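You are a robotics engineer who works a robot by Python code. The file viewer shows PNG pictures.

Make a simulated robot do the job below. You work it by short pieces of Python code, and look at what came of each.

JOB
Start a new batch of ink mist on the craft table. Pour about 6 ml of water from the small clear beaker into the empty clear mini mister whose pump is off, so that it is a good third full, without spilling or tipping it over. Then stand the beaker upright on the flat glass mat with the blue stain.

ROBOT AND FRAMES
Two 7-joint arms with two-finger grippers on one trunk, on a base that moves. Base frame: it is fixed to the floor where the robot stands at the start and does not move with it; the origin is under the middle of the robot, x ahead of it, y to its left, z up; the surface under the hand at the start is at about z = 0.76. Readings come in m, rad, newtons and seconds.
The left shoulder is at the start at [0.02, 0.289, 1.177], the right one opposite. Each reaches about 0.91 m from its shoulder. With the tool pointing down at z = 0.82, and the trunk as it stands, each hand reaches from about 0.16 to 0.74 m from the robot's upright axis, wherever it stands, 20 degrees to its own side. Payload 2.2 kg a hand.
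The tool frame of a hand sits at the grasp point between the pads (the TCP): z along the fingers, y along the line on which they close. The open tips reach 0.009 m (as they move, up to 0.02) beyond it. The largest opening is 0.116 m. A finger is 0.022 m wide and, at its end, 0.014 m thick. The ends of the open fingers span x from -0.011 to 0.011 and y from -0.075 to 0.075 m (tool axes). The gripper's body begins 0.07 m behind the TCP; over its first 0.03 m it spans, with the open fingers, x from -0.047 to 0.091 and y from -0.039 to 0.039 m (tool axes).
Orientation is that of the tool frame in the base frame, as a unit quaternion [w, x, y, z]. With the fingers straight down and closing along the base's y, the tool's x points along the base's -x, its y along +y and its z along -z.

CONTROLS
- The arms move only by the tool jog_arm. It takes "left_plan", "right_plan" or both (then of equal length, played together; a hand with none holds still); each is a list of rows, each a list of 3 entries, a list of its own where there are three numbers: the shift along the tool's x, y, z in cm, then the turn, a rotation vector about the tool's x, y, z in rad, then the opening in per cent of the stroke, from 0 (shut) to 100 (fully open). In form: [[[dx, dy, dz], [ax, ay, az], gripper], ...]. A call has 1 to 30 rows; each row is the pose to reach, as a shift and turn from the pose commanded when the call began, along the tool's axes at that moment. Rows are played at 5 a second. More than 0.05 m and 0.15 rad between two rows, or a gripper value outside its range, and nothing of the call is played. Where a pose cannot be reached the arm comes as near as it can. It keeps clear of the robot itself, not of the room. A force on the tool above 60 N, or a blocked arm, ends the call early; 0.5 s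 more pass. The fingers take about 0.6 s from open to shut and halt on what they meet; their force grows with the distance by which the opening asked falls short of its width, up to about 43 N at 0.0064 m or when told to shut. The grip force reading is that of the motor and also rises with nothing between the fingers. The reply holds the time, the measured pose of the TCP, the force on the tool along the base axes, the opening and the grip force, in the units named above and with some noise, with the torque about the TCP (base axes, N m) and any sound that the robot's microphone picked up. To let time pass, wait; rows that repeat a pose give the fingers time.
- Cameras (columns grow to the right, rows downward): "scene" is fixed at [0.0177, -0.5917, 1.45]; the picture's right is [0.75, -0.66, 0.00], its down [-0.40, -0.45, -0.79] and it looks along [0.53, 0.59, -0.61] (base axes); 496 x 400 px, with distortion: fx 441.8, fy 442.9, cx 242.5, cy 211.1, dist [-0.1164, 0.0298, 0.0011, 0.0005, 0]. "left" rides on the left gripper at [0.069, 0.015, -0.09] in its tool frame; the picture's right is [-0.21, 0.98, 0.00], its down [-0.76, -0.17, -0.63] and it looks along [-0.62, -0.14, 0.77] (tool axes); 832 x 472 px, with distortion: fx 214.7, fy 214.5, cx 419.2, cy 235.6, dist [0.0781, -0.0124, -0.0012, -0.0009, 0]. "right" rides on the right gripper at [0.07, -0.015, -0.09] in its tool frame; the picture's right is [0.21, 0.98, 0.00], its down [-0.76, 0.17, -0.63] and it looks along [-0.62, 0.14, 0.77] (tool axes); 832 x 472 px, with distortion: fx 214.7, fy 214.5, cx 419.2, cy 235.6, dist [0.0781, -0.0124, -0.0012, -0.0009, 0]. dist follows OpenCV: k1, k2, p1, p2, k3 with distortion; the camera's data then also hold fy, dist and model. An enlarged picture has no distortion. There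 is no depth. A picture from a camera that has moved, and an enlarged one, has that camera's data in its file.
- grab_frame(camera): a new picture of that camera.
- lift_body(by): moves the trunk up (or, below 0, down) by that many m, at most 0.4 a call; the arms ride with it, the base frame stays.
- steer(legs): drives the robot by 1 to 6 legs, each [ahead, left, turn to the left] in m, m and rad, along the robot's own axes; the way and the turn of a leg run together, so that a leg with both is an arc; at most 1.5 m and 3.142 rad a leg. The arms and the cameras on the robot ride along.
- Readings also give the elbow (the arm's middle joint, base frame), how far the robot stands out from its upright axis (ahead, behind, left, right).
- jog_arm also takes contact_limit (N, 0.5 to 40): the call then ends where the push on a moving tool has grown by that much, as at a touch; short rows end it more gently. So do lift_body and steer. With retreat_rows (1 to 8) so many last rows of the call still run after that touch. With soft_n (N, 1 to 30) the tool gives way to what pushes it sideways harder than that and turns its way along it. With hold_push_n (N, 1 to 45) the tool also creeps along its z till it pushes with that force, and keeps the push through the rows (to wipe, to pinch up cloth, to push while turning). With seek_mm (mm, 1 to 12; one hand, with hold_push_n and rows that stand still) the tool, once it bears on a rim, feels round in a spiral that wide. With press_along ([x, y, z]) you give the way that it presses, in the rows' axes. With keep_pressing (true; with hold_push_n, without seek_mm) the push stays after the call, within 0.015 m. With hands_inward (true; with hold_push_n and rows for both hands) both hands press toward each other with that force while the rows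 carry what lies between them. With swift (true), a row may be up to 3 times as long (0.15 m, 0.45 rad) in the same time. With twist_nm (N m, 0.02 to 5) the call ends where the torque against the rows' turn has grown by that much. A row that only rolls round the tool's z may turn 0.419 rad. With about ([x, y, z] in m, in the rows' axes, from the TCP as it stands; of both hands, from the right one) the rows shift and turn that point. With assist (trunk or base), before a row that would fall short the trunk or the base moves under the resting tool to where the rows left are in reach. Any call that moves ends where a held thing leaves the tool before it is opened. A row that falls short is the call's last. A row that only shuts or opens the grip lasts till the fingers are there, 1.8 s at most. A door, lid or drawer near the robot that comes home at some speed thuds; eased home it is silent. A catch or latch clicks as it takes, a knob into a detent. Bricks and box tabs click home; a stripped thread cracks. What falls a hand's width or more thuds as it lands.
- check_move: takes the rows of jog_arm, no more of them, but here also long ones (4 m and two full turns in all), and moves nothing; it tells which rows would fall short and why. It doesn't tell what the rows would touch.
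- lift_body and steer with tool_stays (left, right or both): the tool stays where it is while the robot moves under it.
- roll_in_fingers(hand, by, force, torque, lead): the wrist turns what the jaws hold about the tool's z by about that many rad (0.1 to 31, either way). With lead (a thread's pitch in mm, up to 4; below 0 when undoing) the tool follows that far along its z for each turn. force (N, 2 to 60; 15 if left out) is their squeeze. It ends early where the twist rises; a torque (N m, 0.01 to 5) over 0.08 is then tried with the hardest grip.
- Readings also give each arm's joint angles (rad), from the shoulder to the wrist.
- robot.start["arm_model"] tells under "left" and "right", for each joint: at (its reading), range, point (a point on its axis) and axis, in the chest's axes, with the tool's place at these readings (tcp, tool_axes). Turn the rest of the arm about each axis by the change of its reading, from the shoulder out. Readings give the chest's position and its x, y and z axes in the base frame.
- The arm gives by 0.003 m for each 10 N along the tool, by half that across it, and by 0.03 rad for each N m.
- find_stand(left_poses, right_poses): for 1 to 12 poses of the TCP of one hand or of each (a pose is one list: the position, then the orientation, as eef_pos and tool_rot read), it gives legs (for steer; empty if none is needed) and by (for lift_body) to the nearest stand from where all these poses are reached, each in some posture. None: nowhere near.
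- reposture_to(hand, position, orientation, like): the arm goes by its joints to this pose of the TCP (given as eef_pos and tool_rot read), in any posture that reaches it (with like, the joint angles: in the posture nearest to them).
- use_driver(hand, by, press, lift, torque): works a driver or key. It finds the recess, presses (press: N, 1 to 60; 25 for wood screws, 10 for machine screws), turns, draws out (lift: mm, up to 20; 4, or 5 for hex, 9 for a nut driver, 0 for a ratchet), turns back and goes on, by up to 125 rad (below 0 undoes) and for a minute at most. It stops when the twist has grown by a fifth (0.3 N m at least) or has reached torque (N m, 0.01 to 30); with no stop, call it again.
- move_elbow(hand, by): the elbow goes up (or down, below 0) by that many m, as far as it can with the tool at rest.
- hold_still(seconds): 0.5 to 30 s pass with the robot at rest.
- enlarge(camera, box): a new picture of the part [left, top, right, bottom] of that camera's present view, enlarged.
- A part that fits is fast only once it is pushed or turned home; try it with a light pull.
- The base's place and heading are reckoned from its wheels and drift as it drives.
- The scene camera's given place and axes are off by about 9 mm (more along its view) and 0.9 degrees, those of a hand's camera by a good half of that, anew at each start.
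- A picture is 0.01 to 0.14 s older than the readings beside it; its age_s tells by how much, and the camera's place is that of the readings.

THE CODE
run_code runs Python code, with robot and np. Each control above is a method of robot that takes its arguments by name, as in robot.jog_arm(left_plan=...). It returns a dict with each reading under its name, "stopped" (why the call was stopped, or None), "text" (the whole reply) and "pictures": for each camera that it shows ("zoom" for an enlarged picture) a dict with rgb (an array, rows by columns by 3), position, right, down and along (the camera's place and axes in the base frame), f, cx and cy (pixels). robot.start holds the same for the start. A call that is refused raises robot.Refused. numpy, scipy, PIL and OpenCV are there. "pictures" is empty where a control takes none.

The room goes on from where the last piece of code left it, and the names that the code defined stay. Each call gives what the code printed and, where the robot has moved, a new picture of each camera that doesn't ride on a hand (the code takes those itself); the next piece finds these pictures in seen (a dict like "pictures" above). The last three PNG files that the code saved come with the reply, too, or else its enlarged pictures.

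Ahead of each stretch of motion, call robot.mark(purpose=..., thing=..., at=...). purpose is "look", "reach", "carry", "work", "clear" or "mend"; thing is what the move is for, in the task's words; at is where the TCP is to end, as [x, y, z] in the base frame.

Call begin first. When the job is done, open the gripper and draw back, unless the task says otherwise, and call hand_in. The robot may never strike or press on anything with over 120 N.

Request:
begin()

```text
The code runs in /workdir/runs/start0.
clock: 0.0
left_eef_pos: [0.4653, 0.0849, 1.1616]
left_tool_rot: [0.0, 0.0, 1.0, 0.001]
left_contact_force: [0.5, -0.9, 0.2]
left_ft_torque: [-0.01, 0.03, 0.01]
left_finger_gap: 0.1145
left_grasp_force: 0.0
left_joint angles: [2.709, -0.052, 0.52, 1.641, -0.188, -1.103, 0.583]
left_elbow: [0.201, 0.2538, 1.4936]
right_eef_pos: [0.3552, -0.1863, 1.1542]
right_tool_rot: [-0.001, 0.0, 1.0, 0.001]
right_contact_force: [0.5, -0.3, 0.3]
right_ft_torque: [0.03, 0.04, -0.03]
right_finger_gap: 0.1141
right_grasp_force: 0.1
right_joint angles: [2.967, 0.227, 0.483, 2.133, -0.342, -0.981, 0.651]
right_elbow: [0.1114, -0.3588, 1.5254]
trunk travel left (down, up): [-0.321, 0.169]
robot x, y, heading: [0.0007, -0.0041, 0.001]
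stands out: [0.522, 0.274, 0.35, 0.429]
chest position: [0.0046, -0.0006, 1.1763]
chest axes: [[1.0, 0.0, -0.0031], [0.0, 1.0, 0.0009], [0.0031, -0.0009, 1.0]]
at 0 s; pictures: scene
```

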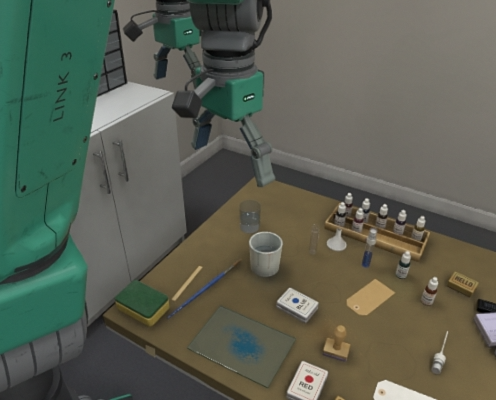

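```python
from PIL import Image
import cv2
print(robot.start.keys())
def save(p,name,s=1):
    im=Image.fromarray(np.asarray(p['rgb']).astype(np.uint8))
    if s!=1: im=im.resize((int(im.width*s),int(im.height*s)),Image.LANCZOS)
    im.save(name)
r=robot.enlarge(camera='scene',box=[220,170,400,300]); z1=r['pictures']['zoom']; save(z1,'z1.png'); print({k:v for k,v in z1.items() if k!='rgb'}, z1['rgb'].shape)
r=robot.grab_frame(camera='left'); L0=r['pictures']['left']; save(L0,'L0.png',1.5); print({k:v for k,v in L0.items() if k!='rgb'})
r=robot.grab_frame(camera='right'); R0=r['pictures']['right']; save(R0,'R0.png',1.5); print({k:v for k,v in R0.items() if k!='rgb'})
print(robot.start['arm_model'])
```

```text
dict_keys(['stopped', 'text', 'clock', 'left_eef_pos', 'left_tool_rot', 'left_contact_force', 'left_ft_torque', 'left_finger_gap', 'left_grasp_force', 'left_joint angles', 'left_elbow', 'right_eef_pos', 'right_tool_rot', 'right_contact_force', 'right_ft_torque', 'right_finger_gap', 'right_grasp_force', 'right_joint angles', 'right_elbow', 'trunk travel left (down, up)', 'robot x, y, heading', 'stands out', 'chest position', 'chest axes', 'pictures', 'arm_model'])
{'position': array([ 0.0177, -0.5917,  1.45  ]), 'right': array([ 0.7488, -0.6628,  0.    ]), 'down': array([-0.4024, -0.4546, -0.7946]), 'along': array([ 0.5267,  0.595 , -0.6071]), 'f': 1197.2, 'cx': 61.2, 'cy': 131.3, 'age_s': 0.052} (394, 496, 3)
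{'position': array([0.3967, 0.1008, 1.2521]), 'right': array([0.2139, 0.9768, 0.0016]), 'down': array([ 0.757 , -0.1669,  0.6316]), 'along': array([ 0.6173, -0.1339, -0.7753]), 'f': 214.7, 'cx': 419.2, 'cy': 235.6, 'fy': 214.5, 'dist': array([ 0.0781, -0.0124, -0.0012, -0.0009,  0.    ]), 'model': 'radial', 'age_s': 0.037}
{'position': array([ 0.2874, -0.2024,  1.2441]), 'right': array([-0.2133,  0.977 ,  0.0021]), 'down': array([0.7579, 0.1641, 0.6314]), 'along': array([ 0.6166,  0.1363, -0.7754]), 'f': 214.7, 'cx': 419.2, 'cy': 235.6, 'fy': 214.5, 'dist': array([ 0.0781, -0.0124, -0.0012, -0.0009,  0.    ]), 'model': 'radial', 'age_s': 0.031}
{'left': {'at': [2.70927, -0.05288, 0.52028, 1.63991, -0.18902, -1.10322, 0.58329], 'range': [[-1.15192, 2.96706], [-0.40143, 2.56563], [-2.56563, 2.56563], [0.03491, 2.51327], [-2.86234, 2.86234], [-2.00713, 2.00713], [-3.00197, 3.00197]], 'point': [[0.0163, 0.2167, 0.0009], [0.0163, 0.2896, 0.0008], [0.0617, 0.2839, 0.1], [0.1919, 0.2551, 0.3194], [0.2869, 0.1995, 0.2989], [0.4577, 0.0871, 0.1969], [0.458, 0.0871, 0.1419]], 'axis': [[0.0, -1.0, 0.0009], [-0.9093, 0.0004, 0.4161], [-0.4155, 0.0521, -0.9081], [0.4711, 0.8663, -0.1659], [-0.7475, 0.4919, 0.4464], [-0.5507, -0.8347, -0.0023], [-0.0054, 0.0008, 1.0]], 'slides': [False, False, False, False, False, False, False], 'tcp': [0.4588, 0.0869, -0.0107], 'tool_axes': [[-1.0, 0.0, -0.0054], [0.0, 1.0, -0.0008], [0.0054, -0.0008, -1.0]]}, 'right': {'at': [2.96741, 0.22759, 0.48328, 2.13349, -0.34139, -0.98157, 0.65031], 'range': [[-1.15192, 2.96706], [-0.40143, 2.56563], [-2.56563, 2.56563], [0.03491, 2.51327], [-2.86234, 2.86234], [-2.00713, 2.00713], [-3.00197, 3.00197]], 'point': [[0.0163, -0.2146, 0.0013], [0.0163, -0.2876, 0.0013], [0.0344, -0.3121, 0.1062], [0.1046, -0.3552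, 0.3493], [0.1953, -0.2996, 0.3145], [0.3471, -0.1847, 0.1882], [0.3474, -0.1847, 0.1332]], 'axis': [[0.0, -1.0, 0.0009], [0.9854, -0.0002, -0.1703], [0.1659, -0.2248, 0.9602], [-0.4239, 0.8629, 0.2753], [0.6646, 0.5028, -0.5527], [0.6054, -0.7959, 0.0039], [0.0052, -0.001, -1.0]], 'slides': [False, False, False, False, False, False, False], 'tcp': [0.3482, -0.1849, -0.0194], 'tool_axes': [[-1.0, -0.0001, -0.0052], [-0.0001, 1.0, -0.001], [0.0052, -0.001, -1.0]]}}
at 0 s; pictures: z1.png, L0.png, R0.png
```

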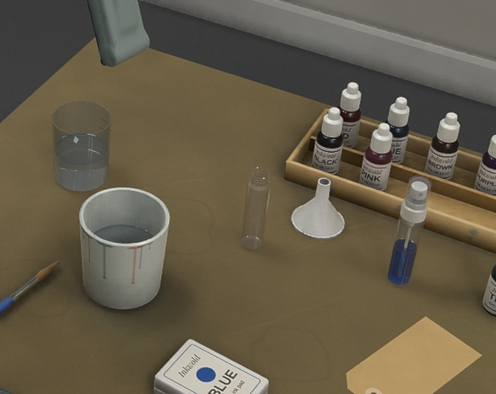

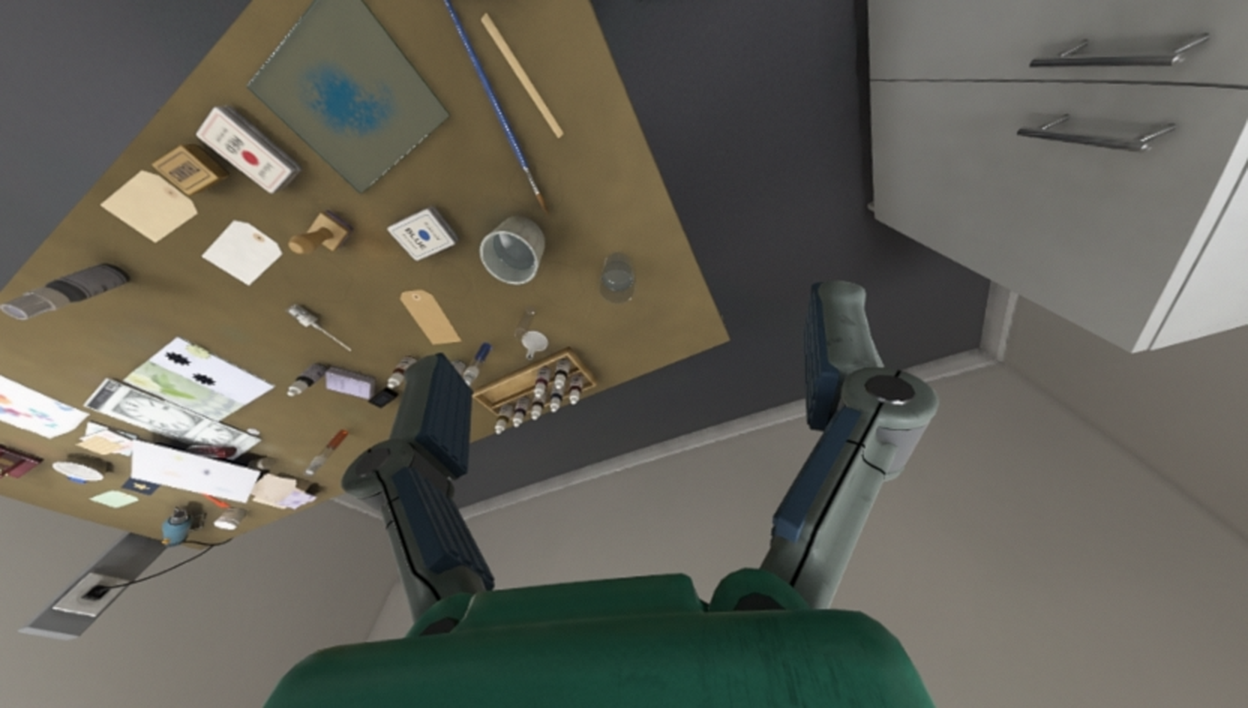

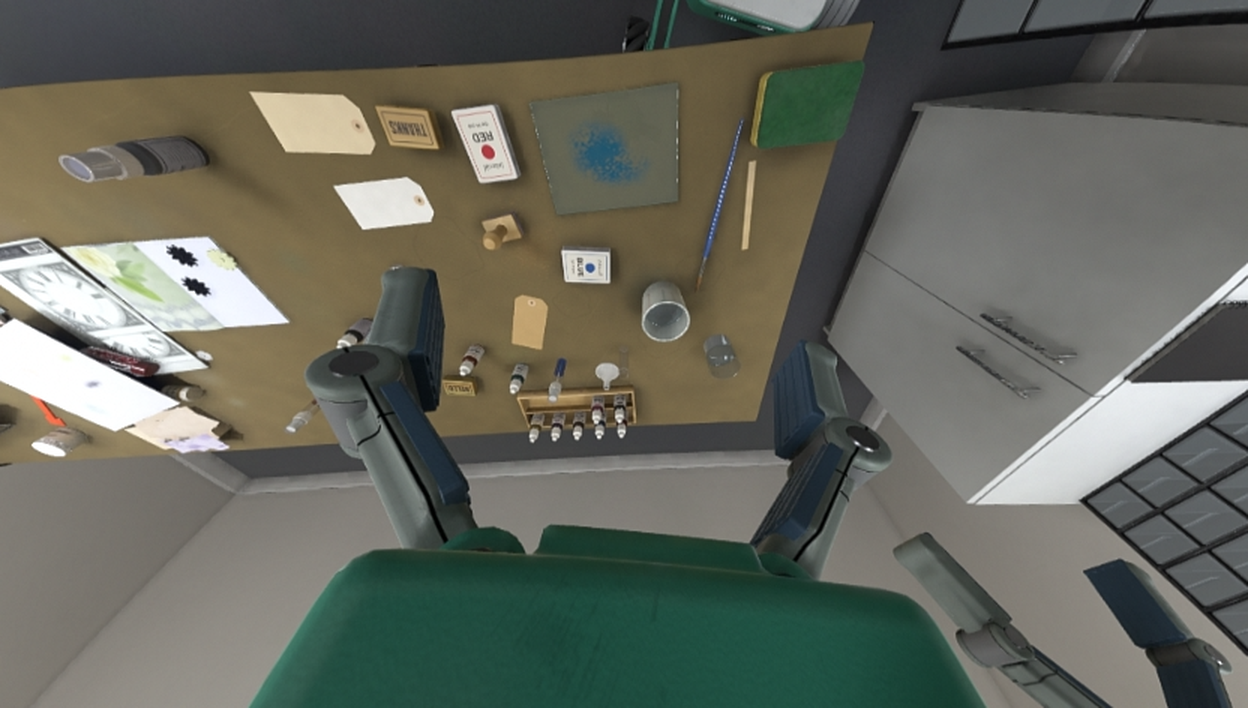

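```python
def zoom(cam,box,name=None,s=2):
    r=robot.enlarge(camera=cam,box=box); z=r['pictures']['zoom']
    if name: save(z,name,s)
    return z
zs1=zoom('scene',[292,205,362,265],'a.png')
zs2=zoom('scene',[220,188,290,248],'b.png')
zl1=zoom('left',[300,140,440,270],'c.png')
for z in (zs1,zs2,zl1): print({k:v for k,v in z.items() if k!='rgb'}, z['rgb'].shape)
```

```text
{'position': array([ 0.0177, -0.5917,  1.45  ]), 'right': array([ 0.7488, -0.6628,  0.    ]), 'down': array([-0.4024, -0.4546, -0.7946]), 'along': array([ 0.5267,  0.595 , -0.6071]), 'f': 2883.9, 'cx': -307.6, 'cy': 40.0, 'age_s': 0.052} (394, 496, 3)
{'position': array([ 0.0177, -0.5917,  1.45  ]), 'right': array([ 0.7488, -0.6628,  0.    ]), 'down': array([-0.4024, -0.4546, -0.7946]), 'along': array([ 0.5267,  0.595 , -0.6071]), 'f': 2905.9, 'cx': 165.5, 'cy': 151.6, 'age_s': 0.052} (394, 496, 3)
{'position': array([0.3967, 0.1008, 1.2521]), 'right': array([0.2139, 0.9768, 0.0016]), 'down': array([ 0.757 , -0.1669,  0.6316]), 'along': array([ 0.6173, -0.1339, -0.7753]), 'f': 791.5, 'cx': 592.1, 'cy': 346.9, 'age_s': 0.037} (474, 832, 3)
at 0 s; pictures: a.png, b.png, c.png
```

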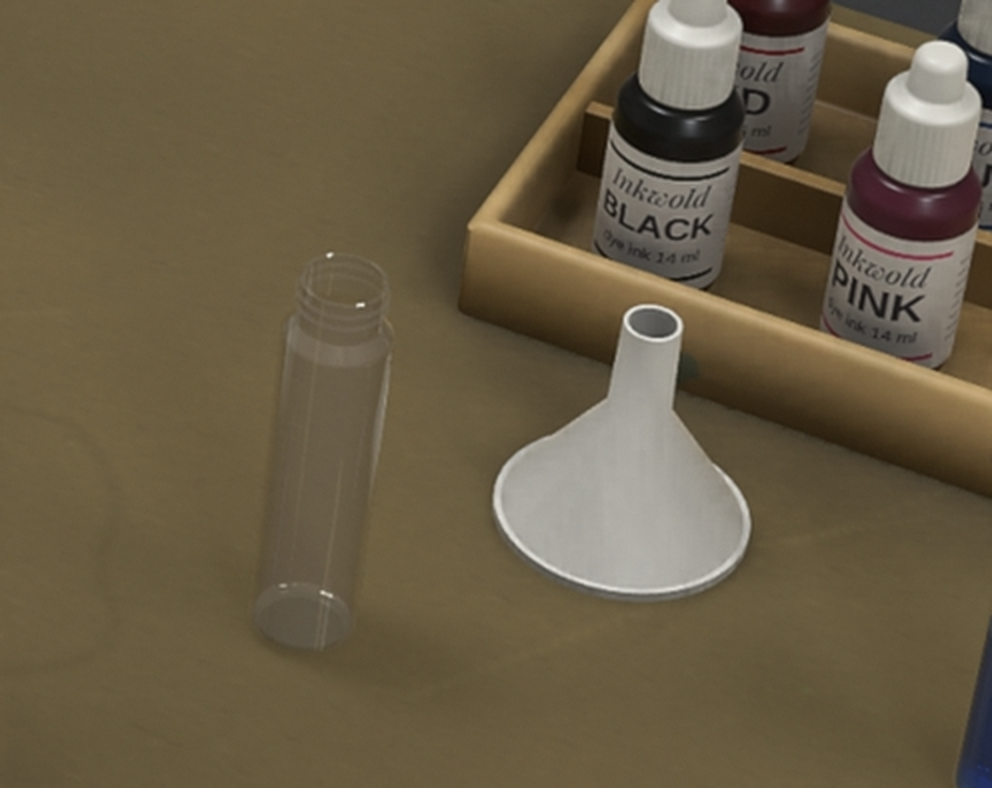

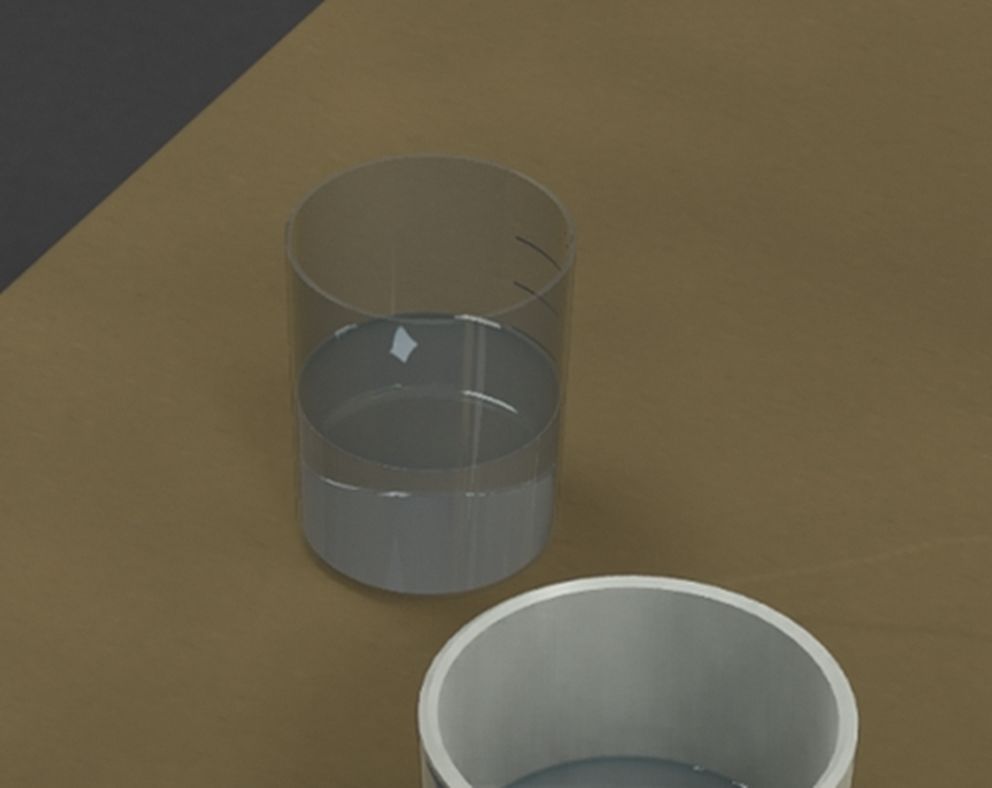

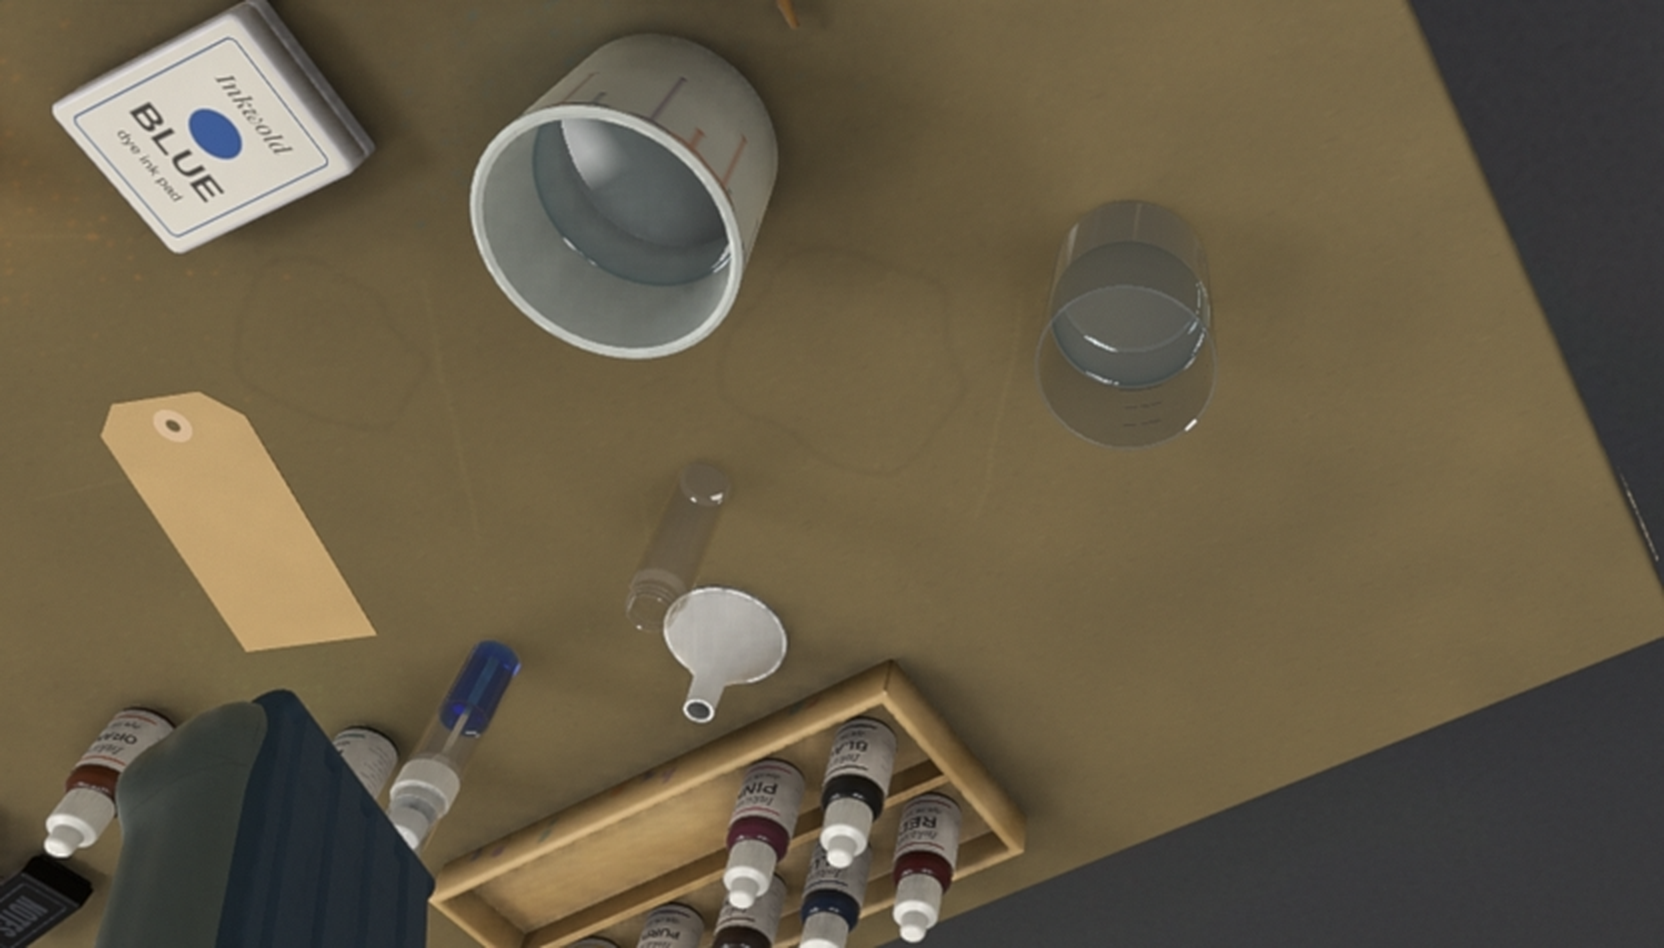

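```python
zl2=zoom('left',[335,160,445,240],'a.png')
zr1=zoom('right',[380,180,510,275],'b.png')
zr2=zoom('right',[330,40,480,160],'c.png')
for z in (zl2,zr1,zr2): print({k:v for k,v in z.items() if k!='rgb'}, z['rgb'].shape)
```

```text
{'position': array([0.3967, 0.1008, 1.2521]), 'right': array([0.2139, 0.9768, 0.0016]), 'down': array([ 0.757 , -0.1669,  0.6316]), 'along': array([ 0.6173, -0.1339, -0.7753]), 'f': 1284.2, 'cx': 587.5, 'cy': 447.3, 'age_s': 0.037} (474, 832, 3)
{'position': array([ 0.2874, -0.2024,  1.2441]), 'right': array([-0.2133,  0.977 ,  0.0021]), 'down': array([0.7579, 0.1641, 0.6314]), 'along': array([ 0.6166,  0.1363, -0.7754]), 'f': 1075.1, 'cx': 289.1, 'cy': 276.5, 'age_s': 0.031} (474, 832, 3)
{'position': array([ 0.2874, -0.2024,  1.2441]), 'right': array([-0.2133,  0.977 ,  0.0021]), 'down': array([0.7579, 0.1641, 0.6314]), 'along': array([ 0.6166,  0.1363, -0.7754]), 'f': 910.9, 'cx': 473.7, 'cy': 787.3, 'age_s': 0.031} (474, 832, 3)
at 0 s; pictures: a.png, b.png, c.png
```

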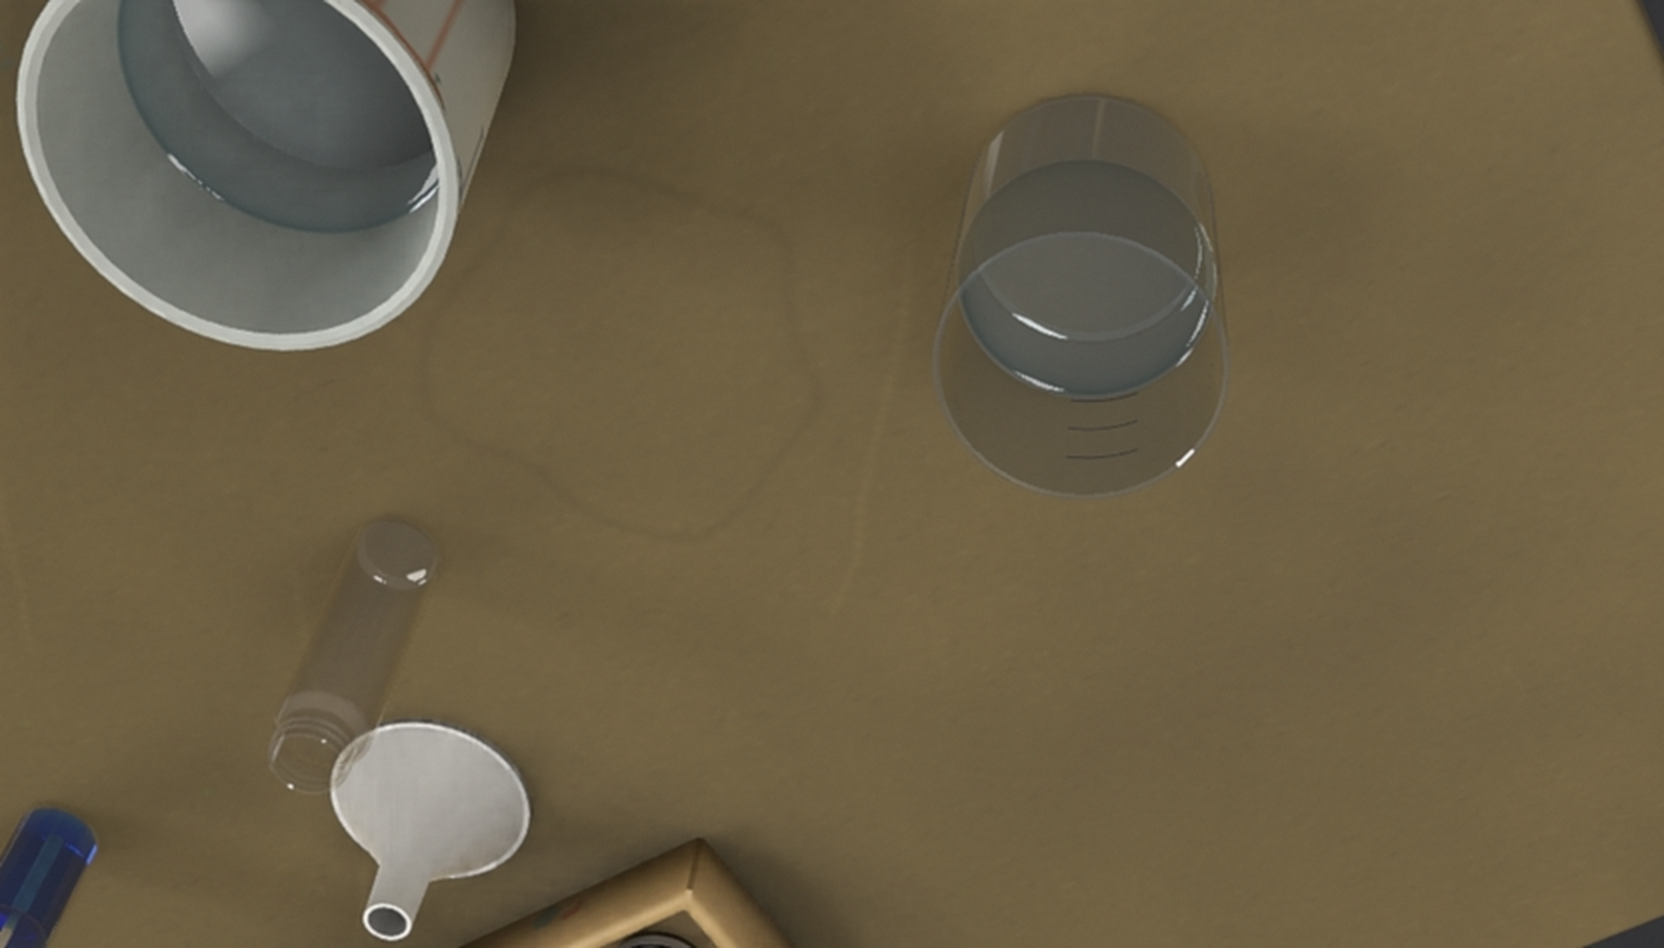

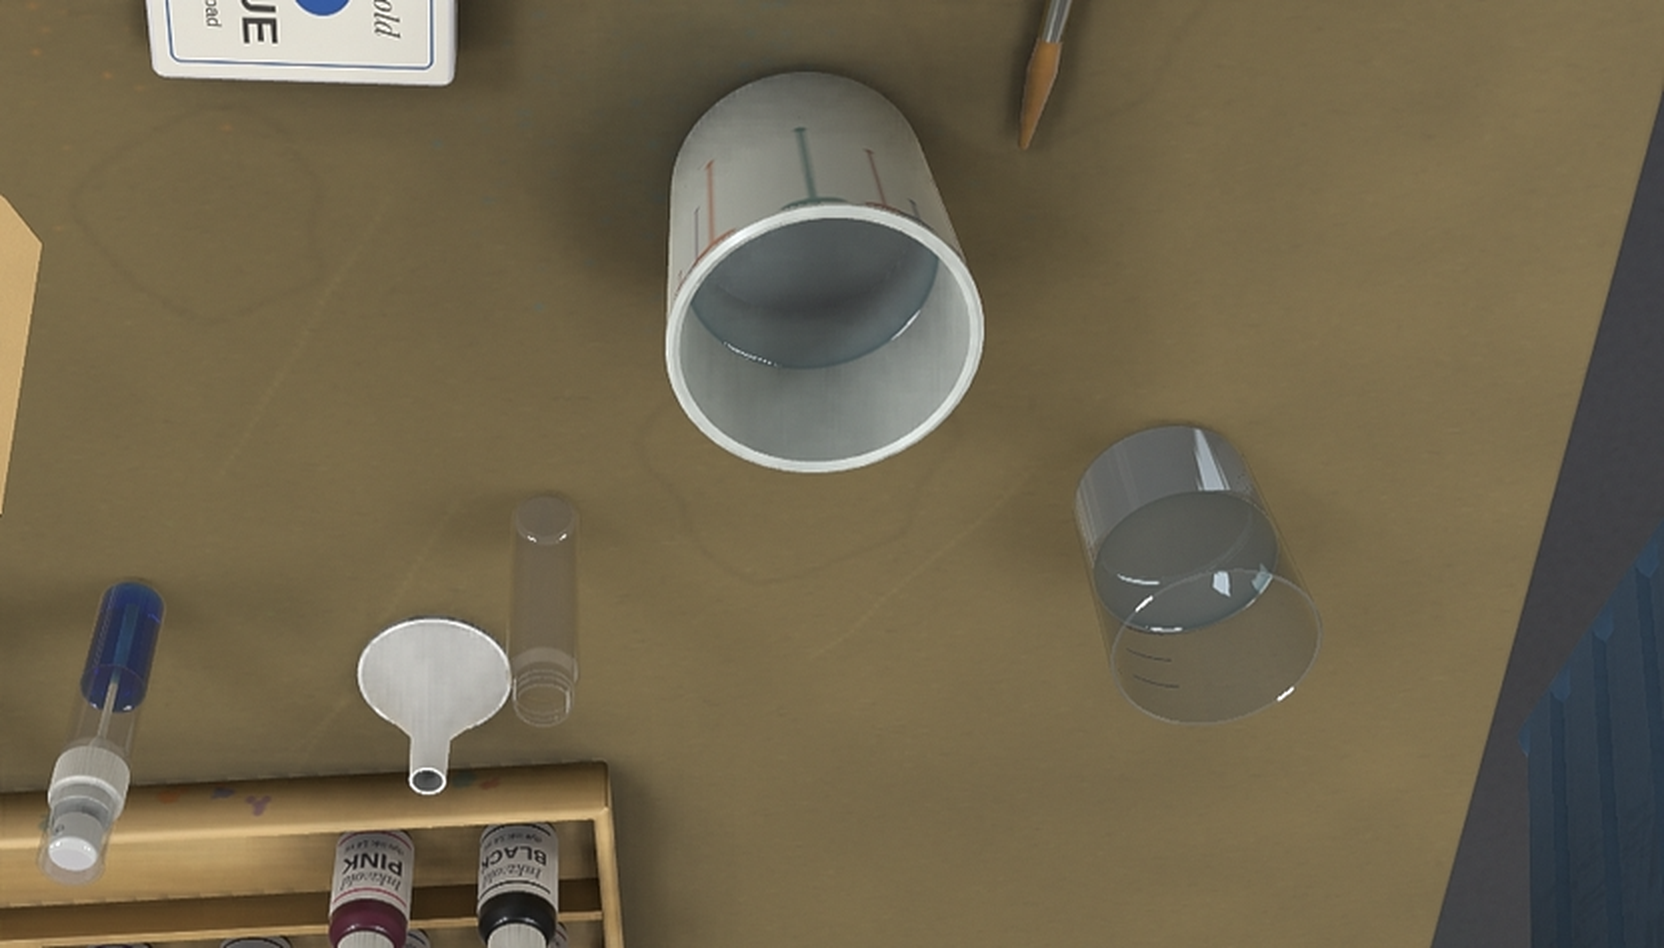

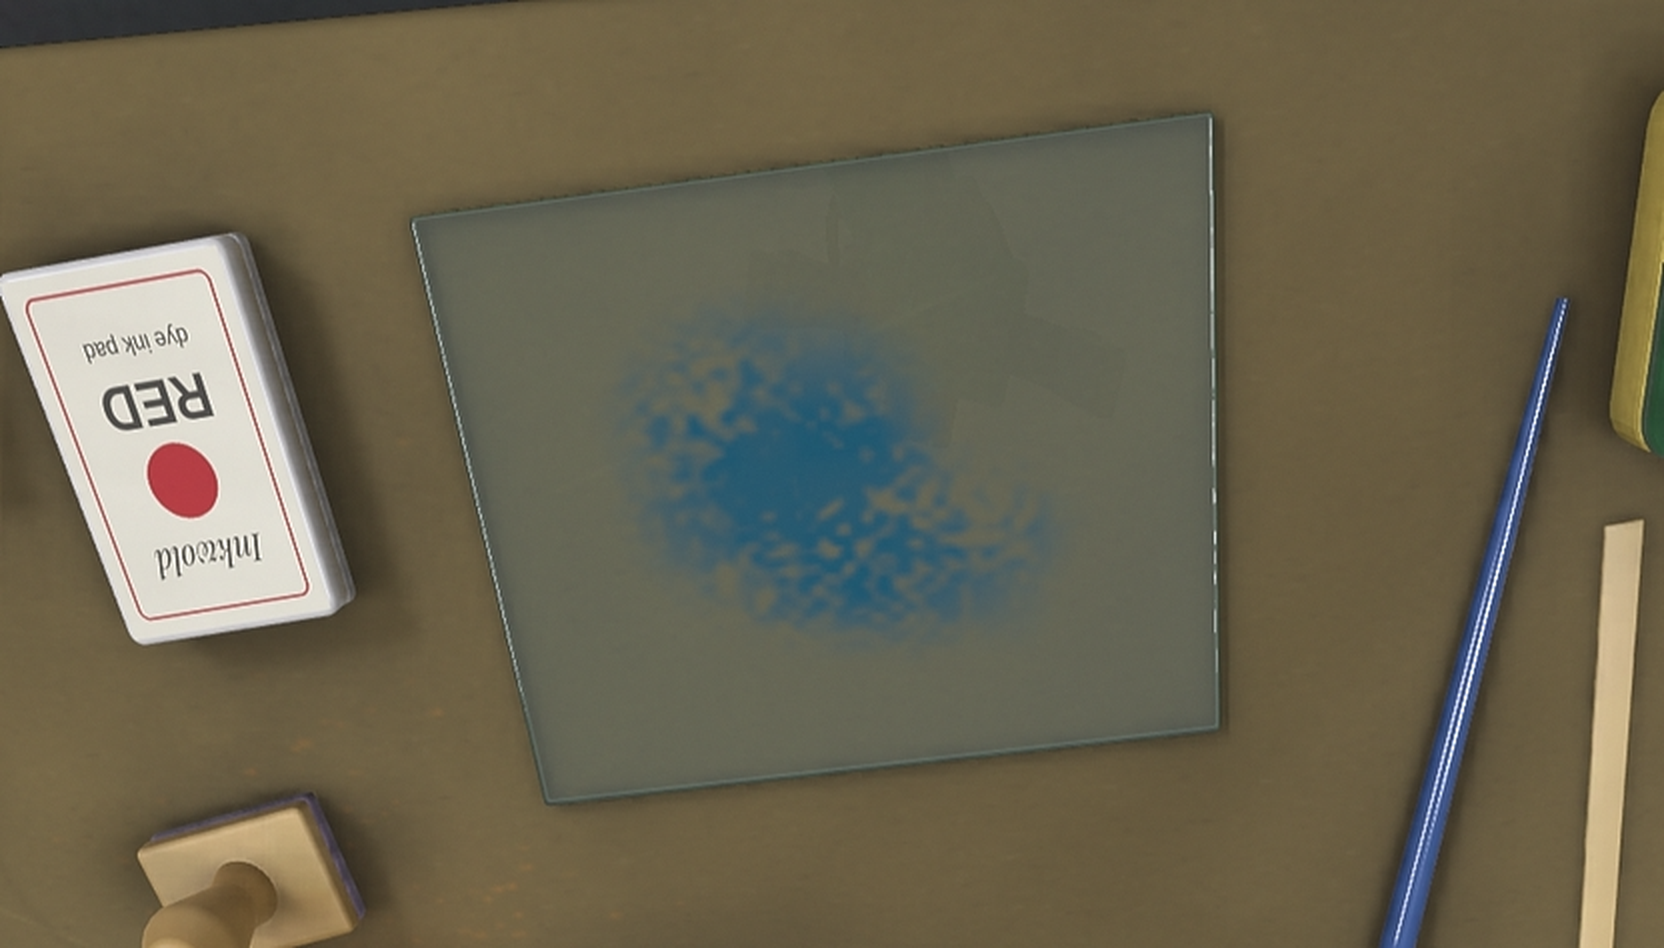

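```python
from scipy.spatial.transform import Rotation as Rot
from scipy.optimize import least_squares
np.set_printoptions(precision=4,suppress=True,linewidth=160)
def ray(p,u,v,s=2):
    u=(u+0.5)/s-0.5; v=(v+0.5)/s-0.5
    if 'dist' in p:
        K=np.array([[p['f'],0,p['cx']],[0,p['fy'],p['cy']],[0,0,1]])
        x,y=cv2.undistortPointsIter(np.array([[[u,v]]],float),K,np.array(p['dist']),None,None,(3,100,1e-9))[0,0]
    else:
        x=(u-p['cx'])/p['f']; y=(v-p['cy'])/p['f']
    d=x*np.array(p['right'])+y*np.array(p['down'])+np.array(p['along'])
    return np.array(p['position']),d/np.linalg.norm(d)
def proj(p,X,s=2):
    X=np.atleast_2d(X)-p['position']
    c=np.stack([X@p['right'],X@p['down'],X@p['along']],1)
    if 'dist' in p:
        K=np.array([[p['f'],0,p['cx']],[0,p['fy'],p['cy']],[0,0,1]])
        uv=cv2.projectPoints(c,np.zeros(3),np.zeros(3),K,np.array(p['dist']))[0][:,0]
    else:
        uv=np.stack([p['f']*c[:,0]/c[:,2]+p['cx'],p['f']*c[:,1]/c[:,2]+p['cy']],1)
    return (uv+0.5)*s-0.5
def tri(rs):
    A=np.zeros((3,3));b=np.zeros(3)
    for o,d in rs:
        M=np.eye(3)-np.outer(d,d);A+=M;b+=M@o
    X=np.linalg.solve(A,b)
    return X,[round(float(np.linalg.norm(np.cross(X-o,d))),4) for o,d in rs]
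def onz(p,u,v,z,s=2):
    o,d=ray(p,u,v,s); return o+d*(z-o[2])/d[2]
pts={'funtip':[(zs1,653,323),(zl2,387,920),(zr1,428,780)],
'mtop':[(zs1,345,281),(zl2,307,760),(zr1,543,705)],
'mbot':[(zs1,303,618),(zl2,397,553),(zr1,546,518)],
'btop':[(zs2,431,237),(zl2,1081,364),(zr1,1216,646)],
'bwater':[(zs2,429,392),(zl2,1087,279),(zr1,1186,561)],
'funbase':[(zs1,622,510),(zl2,431,800),(zr1,435,676)],
'traycorner':[(zs1,470,228),(zl2,690,888),(zr1,607,808)],
}
for k,v in pts.items():
    print(k,tri([ray(*a) for a in v]),tri([ray(*a) for a in v[1:]]))
for uv in [(413,218),(1212,114),(1219,728),(547,803)]: print(onz(zr2,*uv,0.763))
```

```text
funtip (array([ 0.7186, -0.1509,  0.8019]), [0.0128, 0.0043, 0.0088]) (array([ 0.7194, -0.15  ,  0.811 ]), [0.0019, 0.0019])
mtop (array([ 0.6532, -0.131 ,  0.8345]), [0.0123, 0.0041, 0.0087]) (array([ 0.6535, -0.13  ,  0.8442]), [0.0019, 0.0019])
mbot (array([ 0.6539, -0.1312,  0.7557]), [0.012, 0.004, 0.0089]) (array([ 0.6532, -0.13  ,  0.7677]), [0.002, 0.002])
btop (array([0.6101, 0.0387, 0.8176]), [0.0125, 0.0043, 0.0094]) (array([0.6093, 0.0371, 0.8306]), [0.0018, 0.0018])
bwater (array([0.6108, 0.0391, 0.7808]), [0.0129, 0.0044, 0.0099]) (array([0.6095, 0.0373, 0.7958]), [0.0019, 0.0019])
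funbase (array([ 0.7193, -0.151 ,  0.7568]), [0.0126, 0.0039, 0.0091]) (array([ 0.7194, -0.15  ,  0.7669]), [0.0023, 0.0023])
traycorner (array([ 0.7444, -0.0919,  0.7752]), [0.0137, 0.0042, 0.0098]) (array([ 0.7449, -0.0916,  0.7851]), [0.0025, 0.0025])
[ 0.3317 -0.3077  0.763 ]
[ 0.2791 -0.1475  0.763 ]
[ 0.392  -0.1099  0.763 ]
[ 0.4452 -0.2707  0.763 ]
at 0 s; pictures: none, as the robot has not moved
```

```python
import time
t=time.time()
S_m=zoom('scene',[285,205,345,265])
R_m=zoom('right',[380,215,450,265])
R_b=zoom('right',[450,215,510,260])
L_m=zoom('left',[320,195,390,245])
L_b=zoom('left',[385,160,440,210])
print(time.time()-t)
tiles={'left':[zoom('left',b) for b in ([150,20,330,140],[240,110,420,220],[290,200,450,300])],
'right':[zoom('right',b) for b in ([280,50,460,160],[330,140,510,240],[330,215,490,305])],
'scene':[zoom('scene',b) for b in ([310,180,440,285],[230,220,360,325],[260,300,390,400])]}
print(time.time()-t)
for z in (S_m,R_m,R_b,L_m,L_b): print(z['f'],z['cx'],z['cy'])
save(S_m,'a.png',2);save(R_m,'b.png',2);save(L_b,'c.png',2)
def q2R(q): return Rot.from_quat([q[1],q[2],q[3],q[0]]).as_matrix()
def R2q(R):
    q=Rot.from_matrix(R).as_quat(); return [q[3],q[0],q[1],q[2]]
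def toolR(head,pitch):
    h=np.radians(head);a=np.radians(pitch)
    f=np.array([np.cos(h),np.sin(h),0]);u=np.array([0,0,1.])
    z=f*np.cos(a)-u*np.sin(a); x=f*np.sin(a)+u*np.cos(a); y=np.cross(z,x)
    return np.stack([x,y,z],1)
cmdP=np.array(robot.start['left_eef_pos']);cmdR=q2R(robot.start['left_tool_rot'])
def rows(poses,P0=None,R0_=None):
    P0=cmdP if P0 is None else P0; R0_=cmdR if R0_ is None else R0_
    return [[(100*R0_.T@(np.array(p)-P0)).tolist(),Rot.from_matrix(R0_.T@R).as_rotvec().tolist(),float(g)] for p,R,g in poses]
for head in (-45,-60,-75):
    Rg=toolR(head,30);f=np.array([np.cos(np.radians(head)),np.sin(np.radians(head)),0])
    B=np.array([0.609,0.037,0.797]);M=np.array([0.653,-0.13,0.845])
    ps=[(B-0.09*Rg[:,2]+[0,0,0.02],Rg,100),(B,Rg,100),(B+[0,0,0.08],Rg,100),(M-0.045*f+[0,0,0.015],toolR(head,90),100),(B+[0,0,0.12],Rg,100),([0.362,-0.209,0.9],Rg,100),([0.362,-0.209,0.8],Rg,100)]
    r=robot.check_move(left_plan=rows(ps)); print(head,r)
```

```text
4.581644296646118
12.061486005783081
2888.2 -228.6 40.0
2031.9 455.2 194.9
2260.3 -218.2 216.9
2038.1 1017.0 383.9
2059.8 479.7 718.3
-45 {'stopped': None, 'text': 'left hand would fall short: row 4 (row 4: joint 2 at its end (1 is at the shoulder); short by 0.01 m and 0.087 rad; another posture of the arm reaches the last pose; with assist the robot looks for a place from which the rows are in reach)', 'left hand would fall short': 'row 4 (row 4: joint 2 at its end (1 is at the shoulder); short by 0.01 m and 0.087 rad; another posture of the arm reaches the last pose; with assist the robot looks for a place from which the rows are in reach)', 'pictures': {}}
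-60 {'stopped': None, 'text': 'left hand would fall short: row 4 (row 4: joint 2 at its end (1 is at the shoulder); short by 0.012 m and 0.087 rad; another posture of the arm reaches the last pose; with assist the robot looks for a place from which the rows are in reach)', 'left hand would fall short': 'row 4 (row 4: joint 2 at its end (1 is at the shoulder); short by 0.012 m and 0.087 rad; another posture of the arm reaches the last pose; with assist the robot looks for a place from which the rows are in reach)', 'pictures': {}}
-75 {'stopped': None, 'text': 'left hand would fall short: row 4, 5 (row 4: joint 2 at its end (1 is at the shoulder); short by 0.017 m and 0.14 rad; another posture of the arm reaches the last pose; with assist the robot looks for a place from which the rows are in reach)', 'left hand would fall short': 'row 4, 5 (row 4: joint 2 at its end (1 is at the shoulder); short by 0.017 m and 0.14 rad; another posture of the arm reaches the last pose; with assist the robot looks for a place from which the rows are in reach)', 'pictures': {}}
at 0 s; pictures: scene, a.png, b.png, c.png
```

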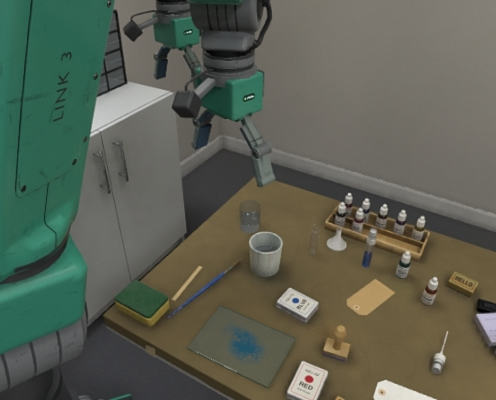

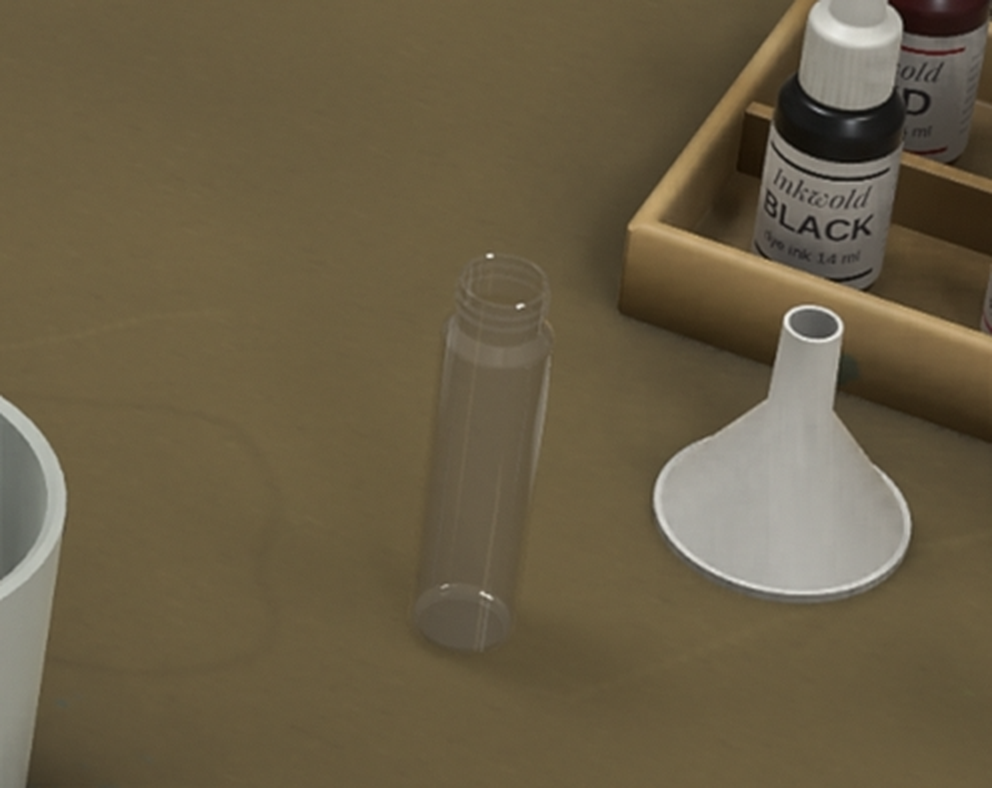

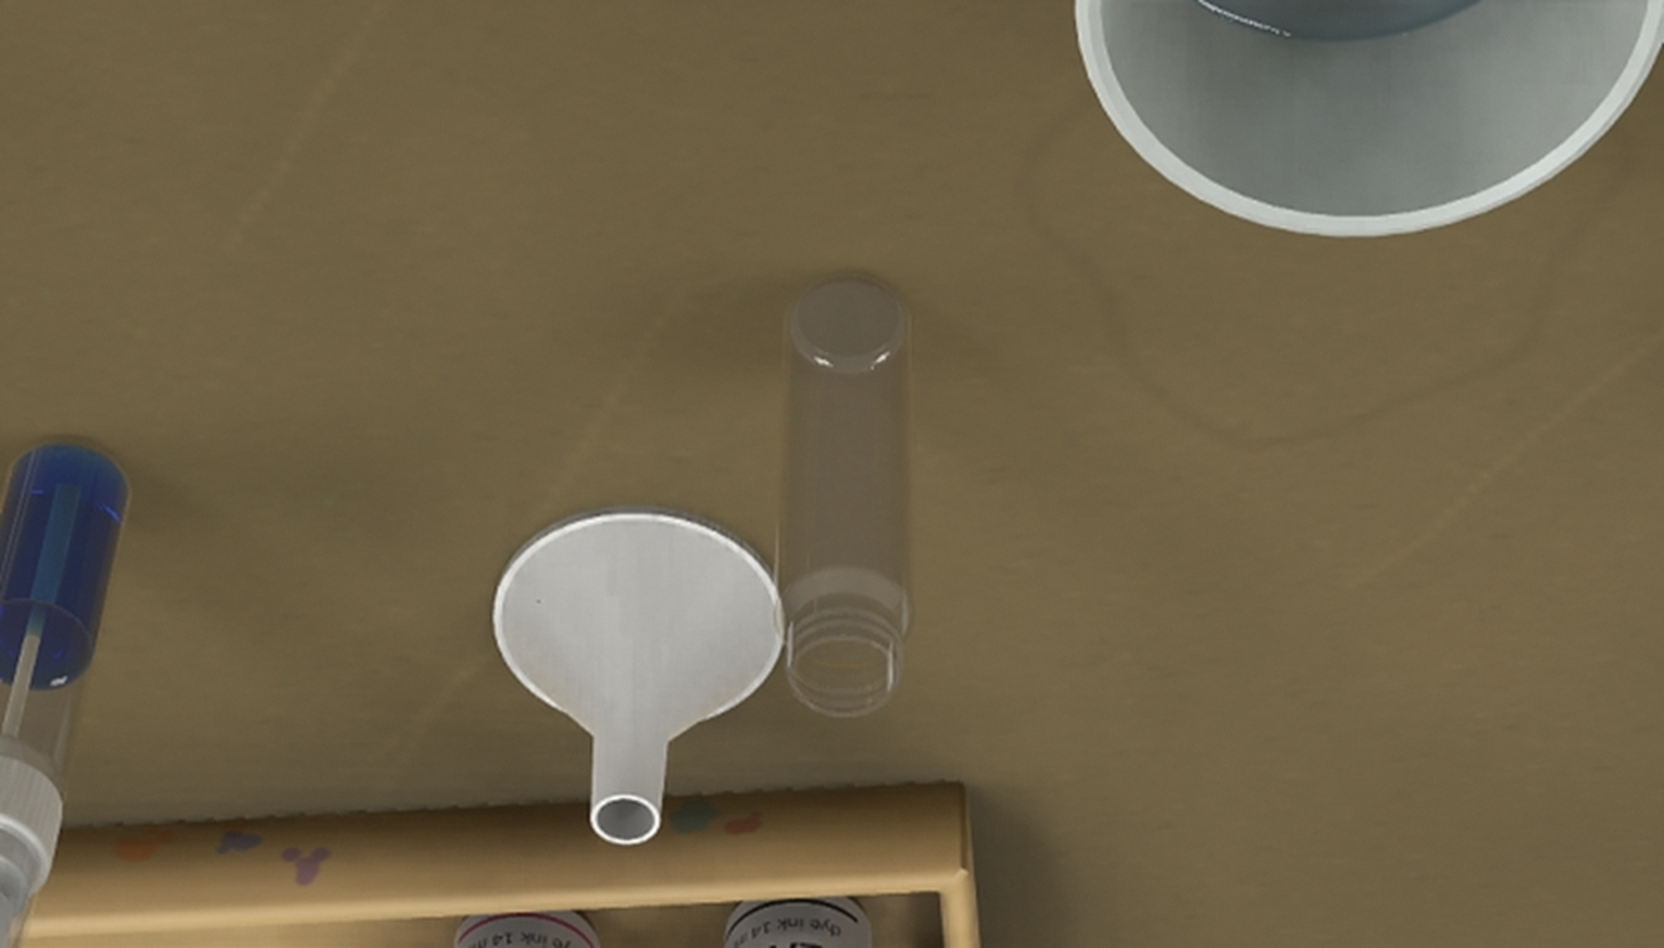

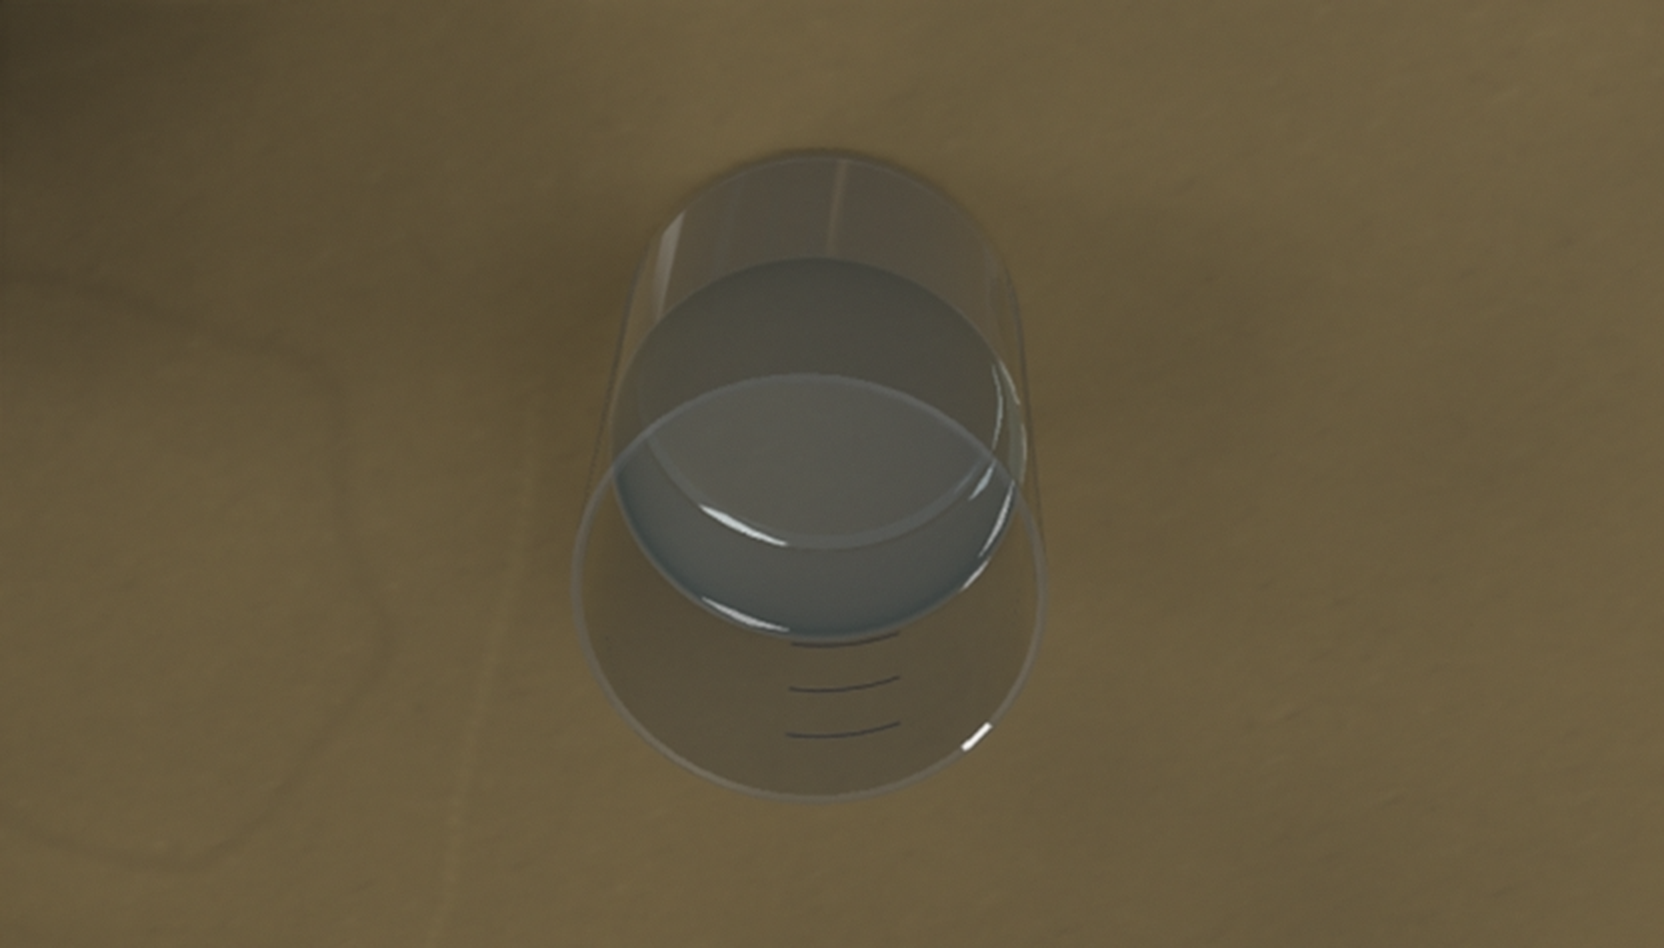

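```python
za=zoom('scene',[0,260,220,400],'a.png')
zb=zoom('right',[380,0,640,90],'b.png',1.5)
for head in (-45,-55,-65):
    f=np.array([np.cos(np.radians(head)),np.sin(np.radians(head)),0])
    ps=[list(B)+R2q(toolR(head,25)),list(M-0.045*f+[0,0,0.015])+R2q(toolR(head,87)),[0.362,-0.209,0.8]+R2q(toolR(head,25))]
    print(head,robot.find_stand(left_poses=[[float(x) for x in p] for p in ps])['text'])
# table corners, cabinet, other things
print('FL corner',onz(R0,872,23,0.765,1.5),'BL corner',onz(R0,756,421,0.765,1.5),onz(L0,729,340,0.765,1.5),'front edge',onz(R0,430,66,0.765,1.5))
S0=robot.start['pictures']['scene']
print('cup rim',tri([ray(zl1,609,231),ray(zr1,825,338)]))
print('cab top far corner',tri([ray(L0,1135,351,1.5),ray(R0,968,502,1.5)]))
print('cab top edge',onz(L0,1247,152,0.9,1.5),onz(R0,1247,285,0.9,1.5))
for uv in [(767,73),(864,60),(843,138),(758,148)]: print('sponge',onz(R0,*uv,0.795,1.5))
print('blue mister top',tri([ray(zl1,405,830),ray(zr1,72,860)]))
print('stamp top',tri([ray(L0,298,244,1.5),ray(R0,491,241,1.5)]))
print('blue pad',tri([ray(L0,424,235,1.5),ray(R0,591,268,1.5)]))
print('red pad',tri([ray(L0,250,158,1.5),ray(R0,488,152,1.5)]))
```

```text
-45 legs: [[0.075, -0.075, 0.0], [0.0, 0.0, -0.262]]
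by: 0.0
-55 legs: [[0.075, -0.075, 0.0], [0.0, 0.0, -0.262]]
by: 0.0
-65 legs: [[0.075, -0.075, 0.0], [0.0, 0.0, -0.262]]
by: 0.0
FL corner [0.2005 0.0288 0.765 ] BL corner [0.8009 0.207  0.765 ] [0.7927 0.2067 0.765 ] front edge [ 0.3269 -0.4097  0.765 ]
cup rim (array([ 0.5354, -0.0898,  0.8381]), [0.0017, 0.0017])
cab top far corner (array([0.9391, 0.8397, 0.7967]), [0.0029, 0.0029])
cab top edge [0.5733 0.6127 0.9   ] [0.3294 0.4864 0.9   ]
sponge [ 0.2548 -0.0645  0.795 ]
sponge [0.229  0.0244 0.795 ]
sponge [0.2879 0.0454 0.795 ]
sponge [ 0.3138 -0.0431  0.795 ]
blue mister top (array([ 0.7106, -0.2401,  0.8648]), [0.0037, 0.0037])
stamp top (array([ 0.4717, -0.3384,  0.8319]), [0.0013, 0.0013])
blue pad (array([ 0.4991, -0.2123,  0.7885]), [0.0016, 0.0016])
red pad (array([ 0.3842, -0.3483,  0.7899]), [0.0016, 0.0016])
at 0 s; pictures: scene, a.png, b.png
```

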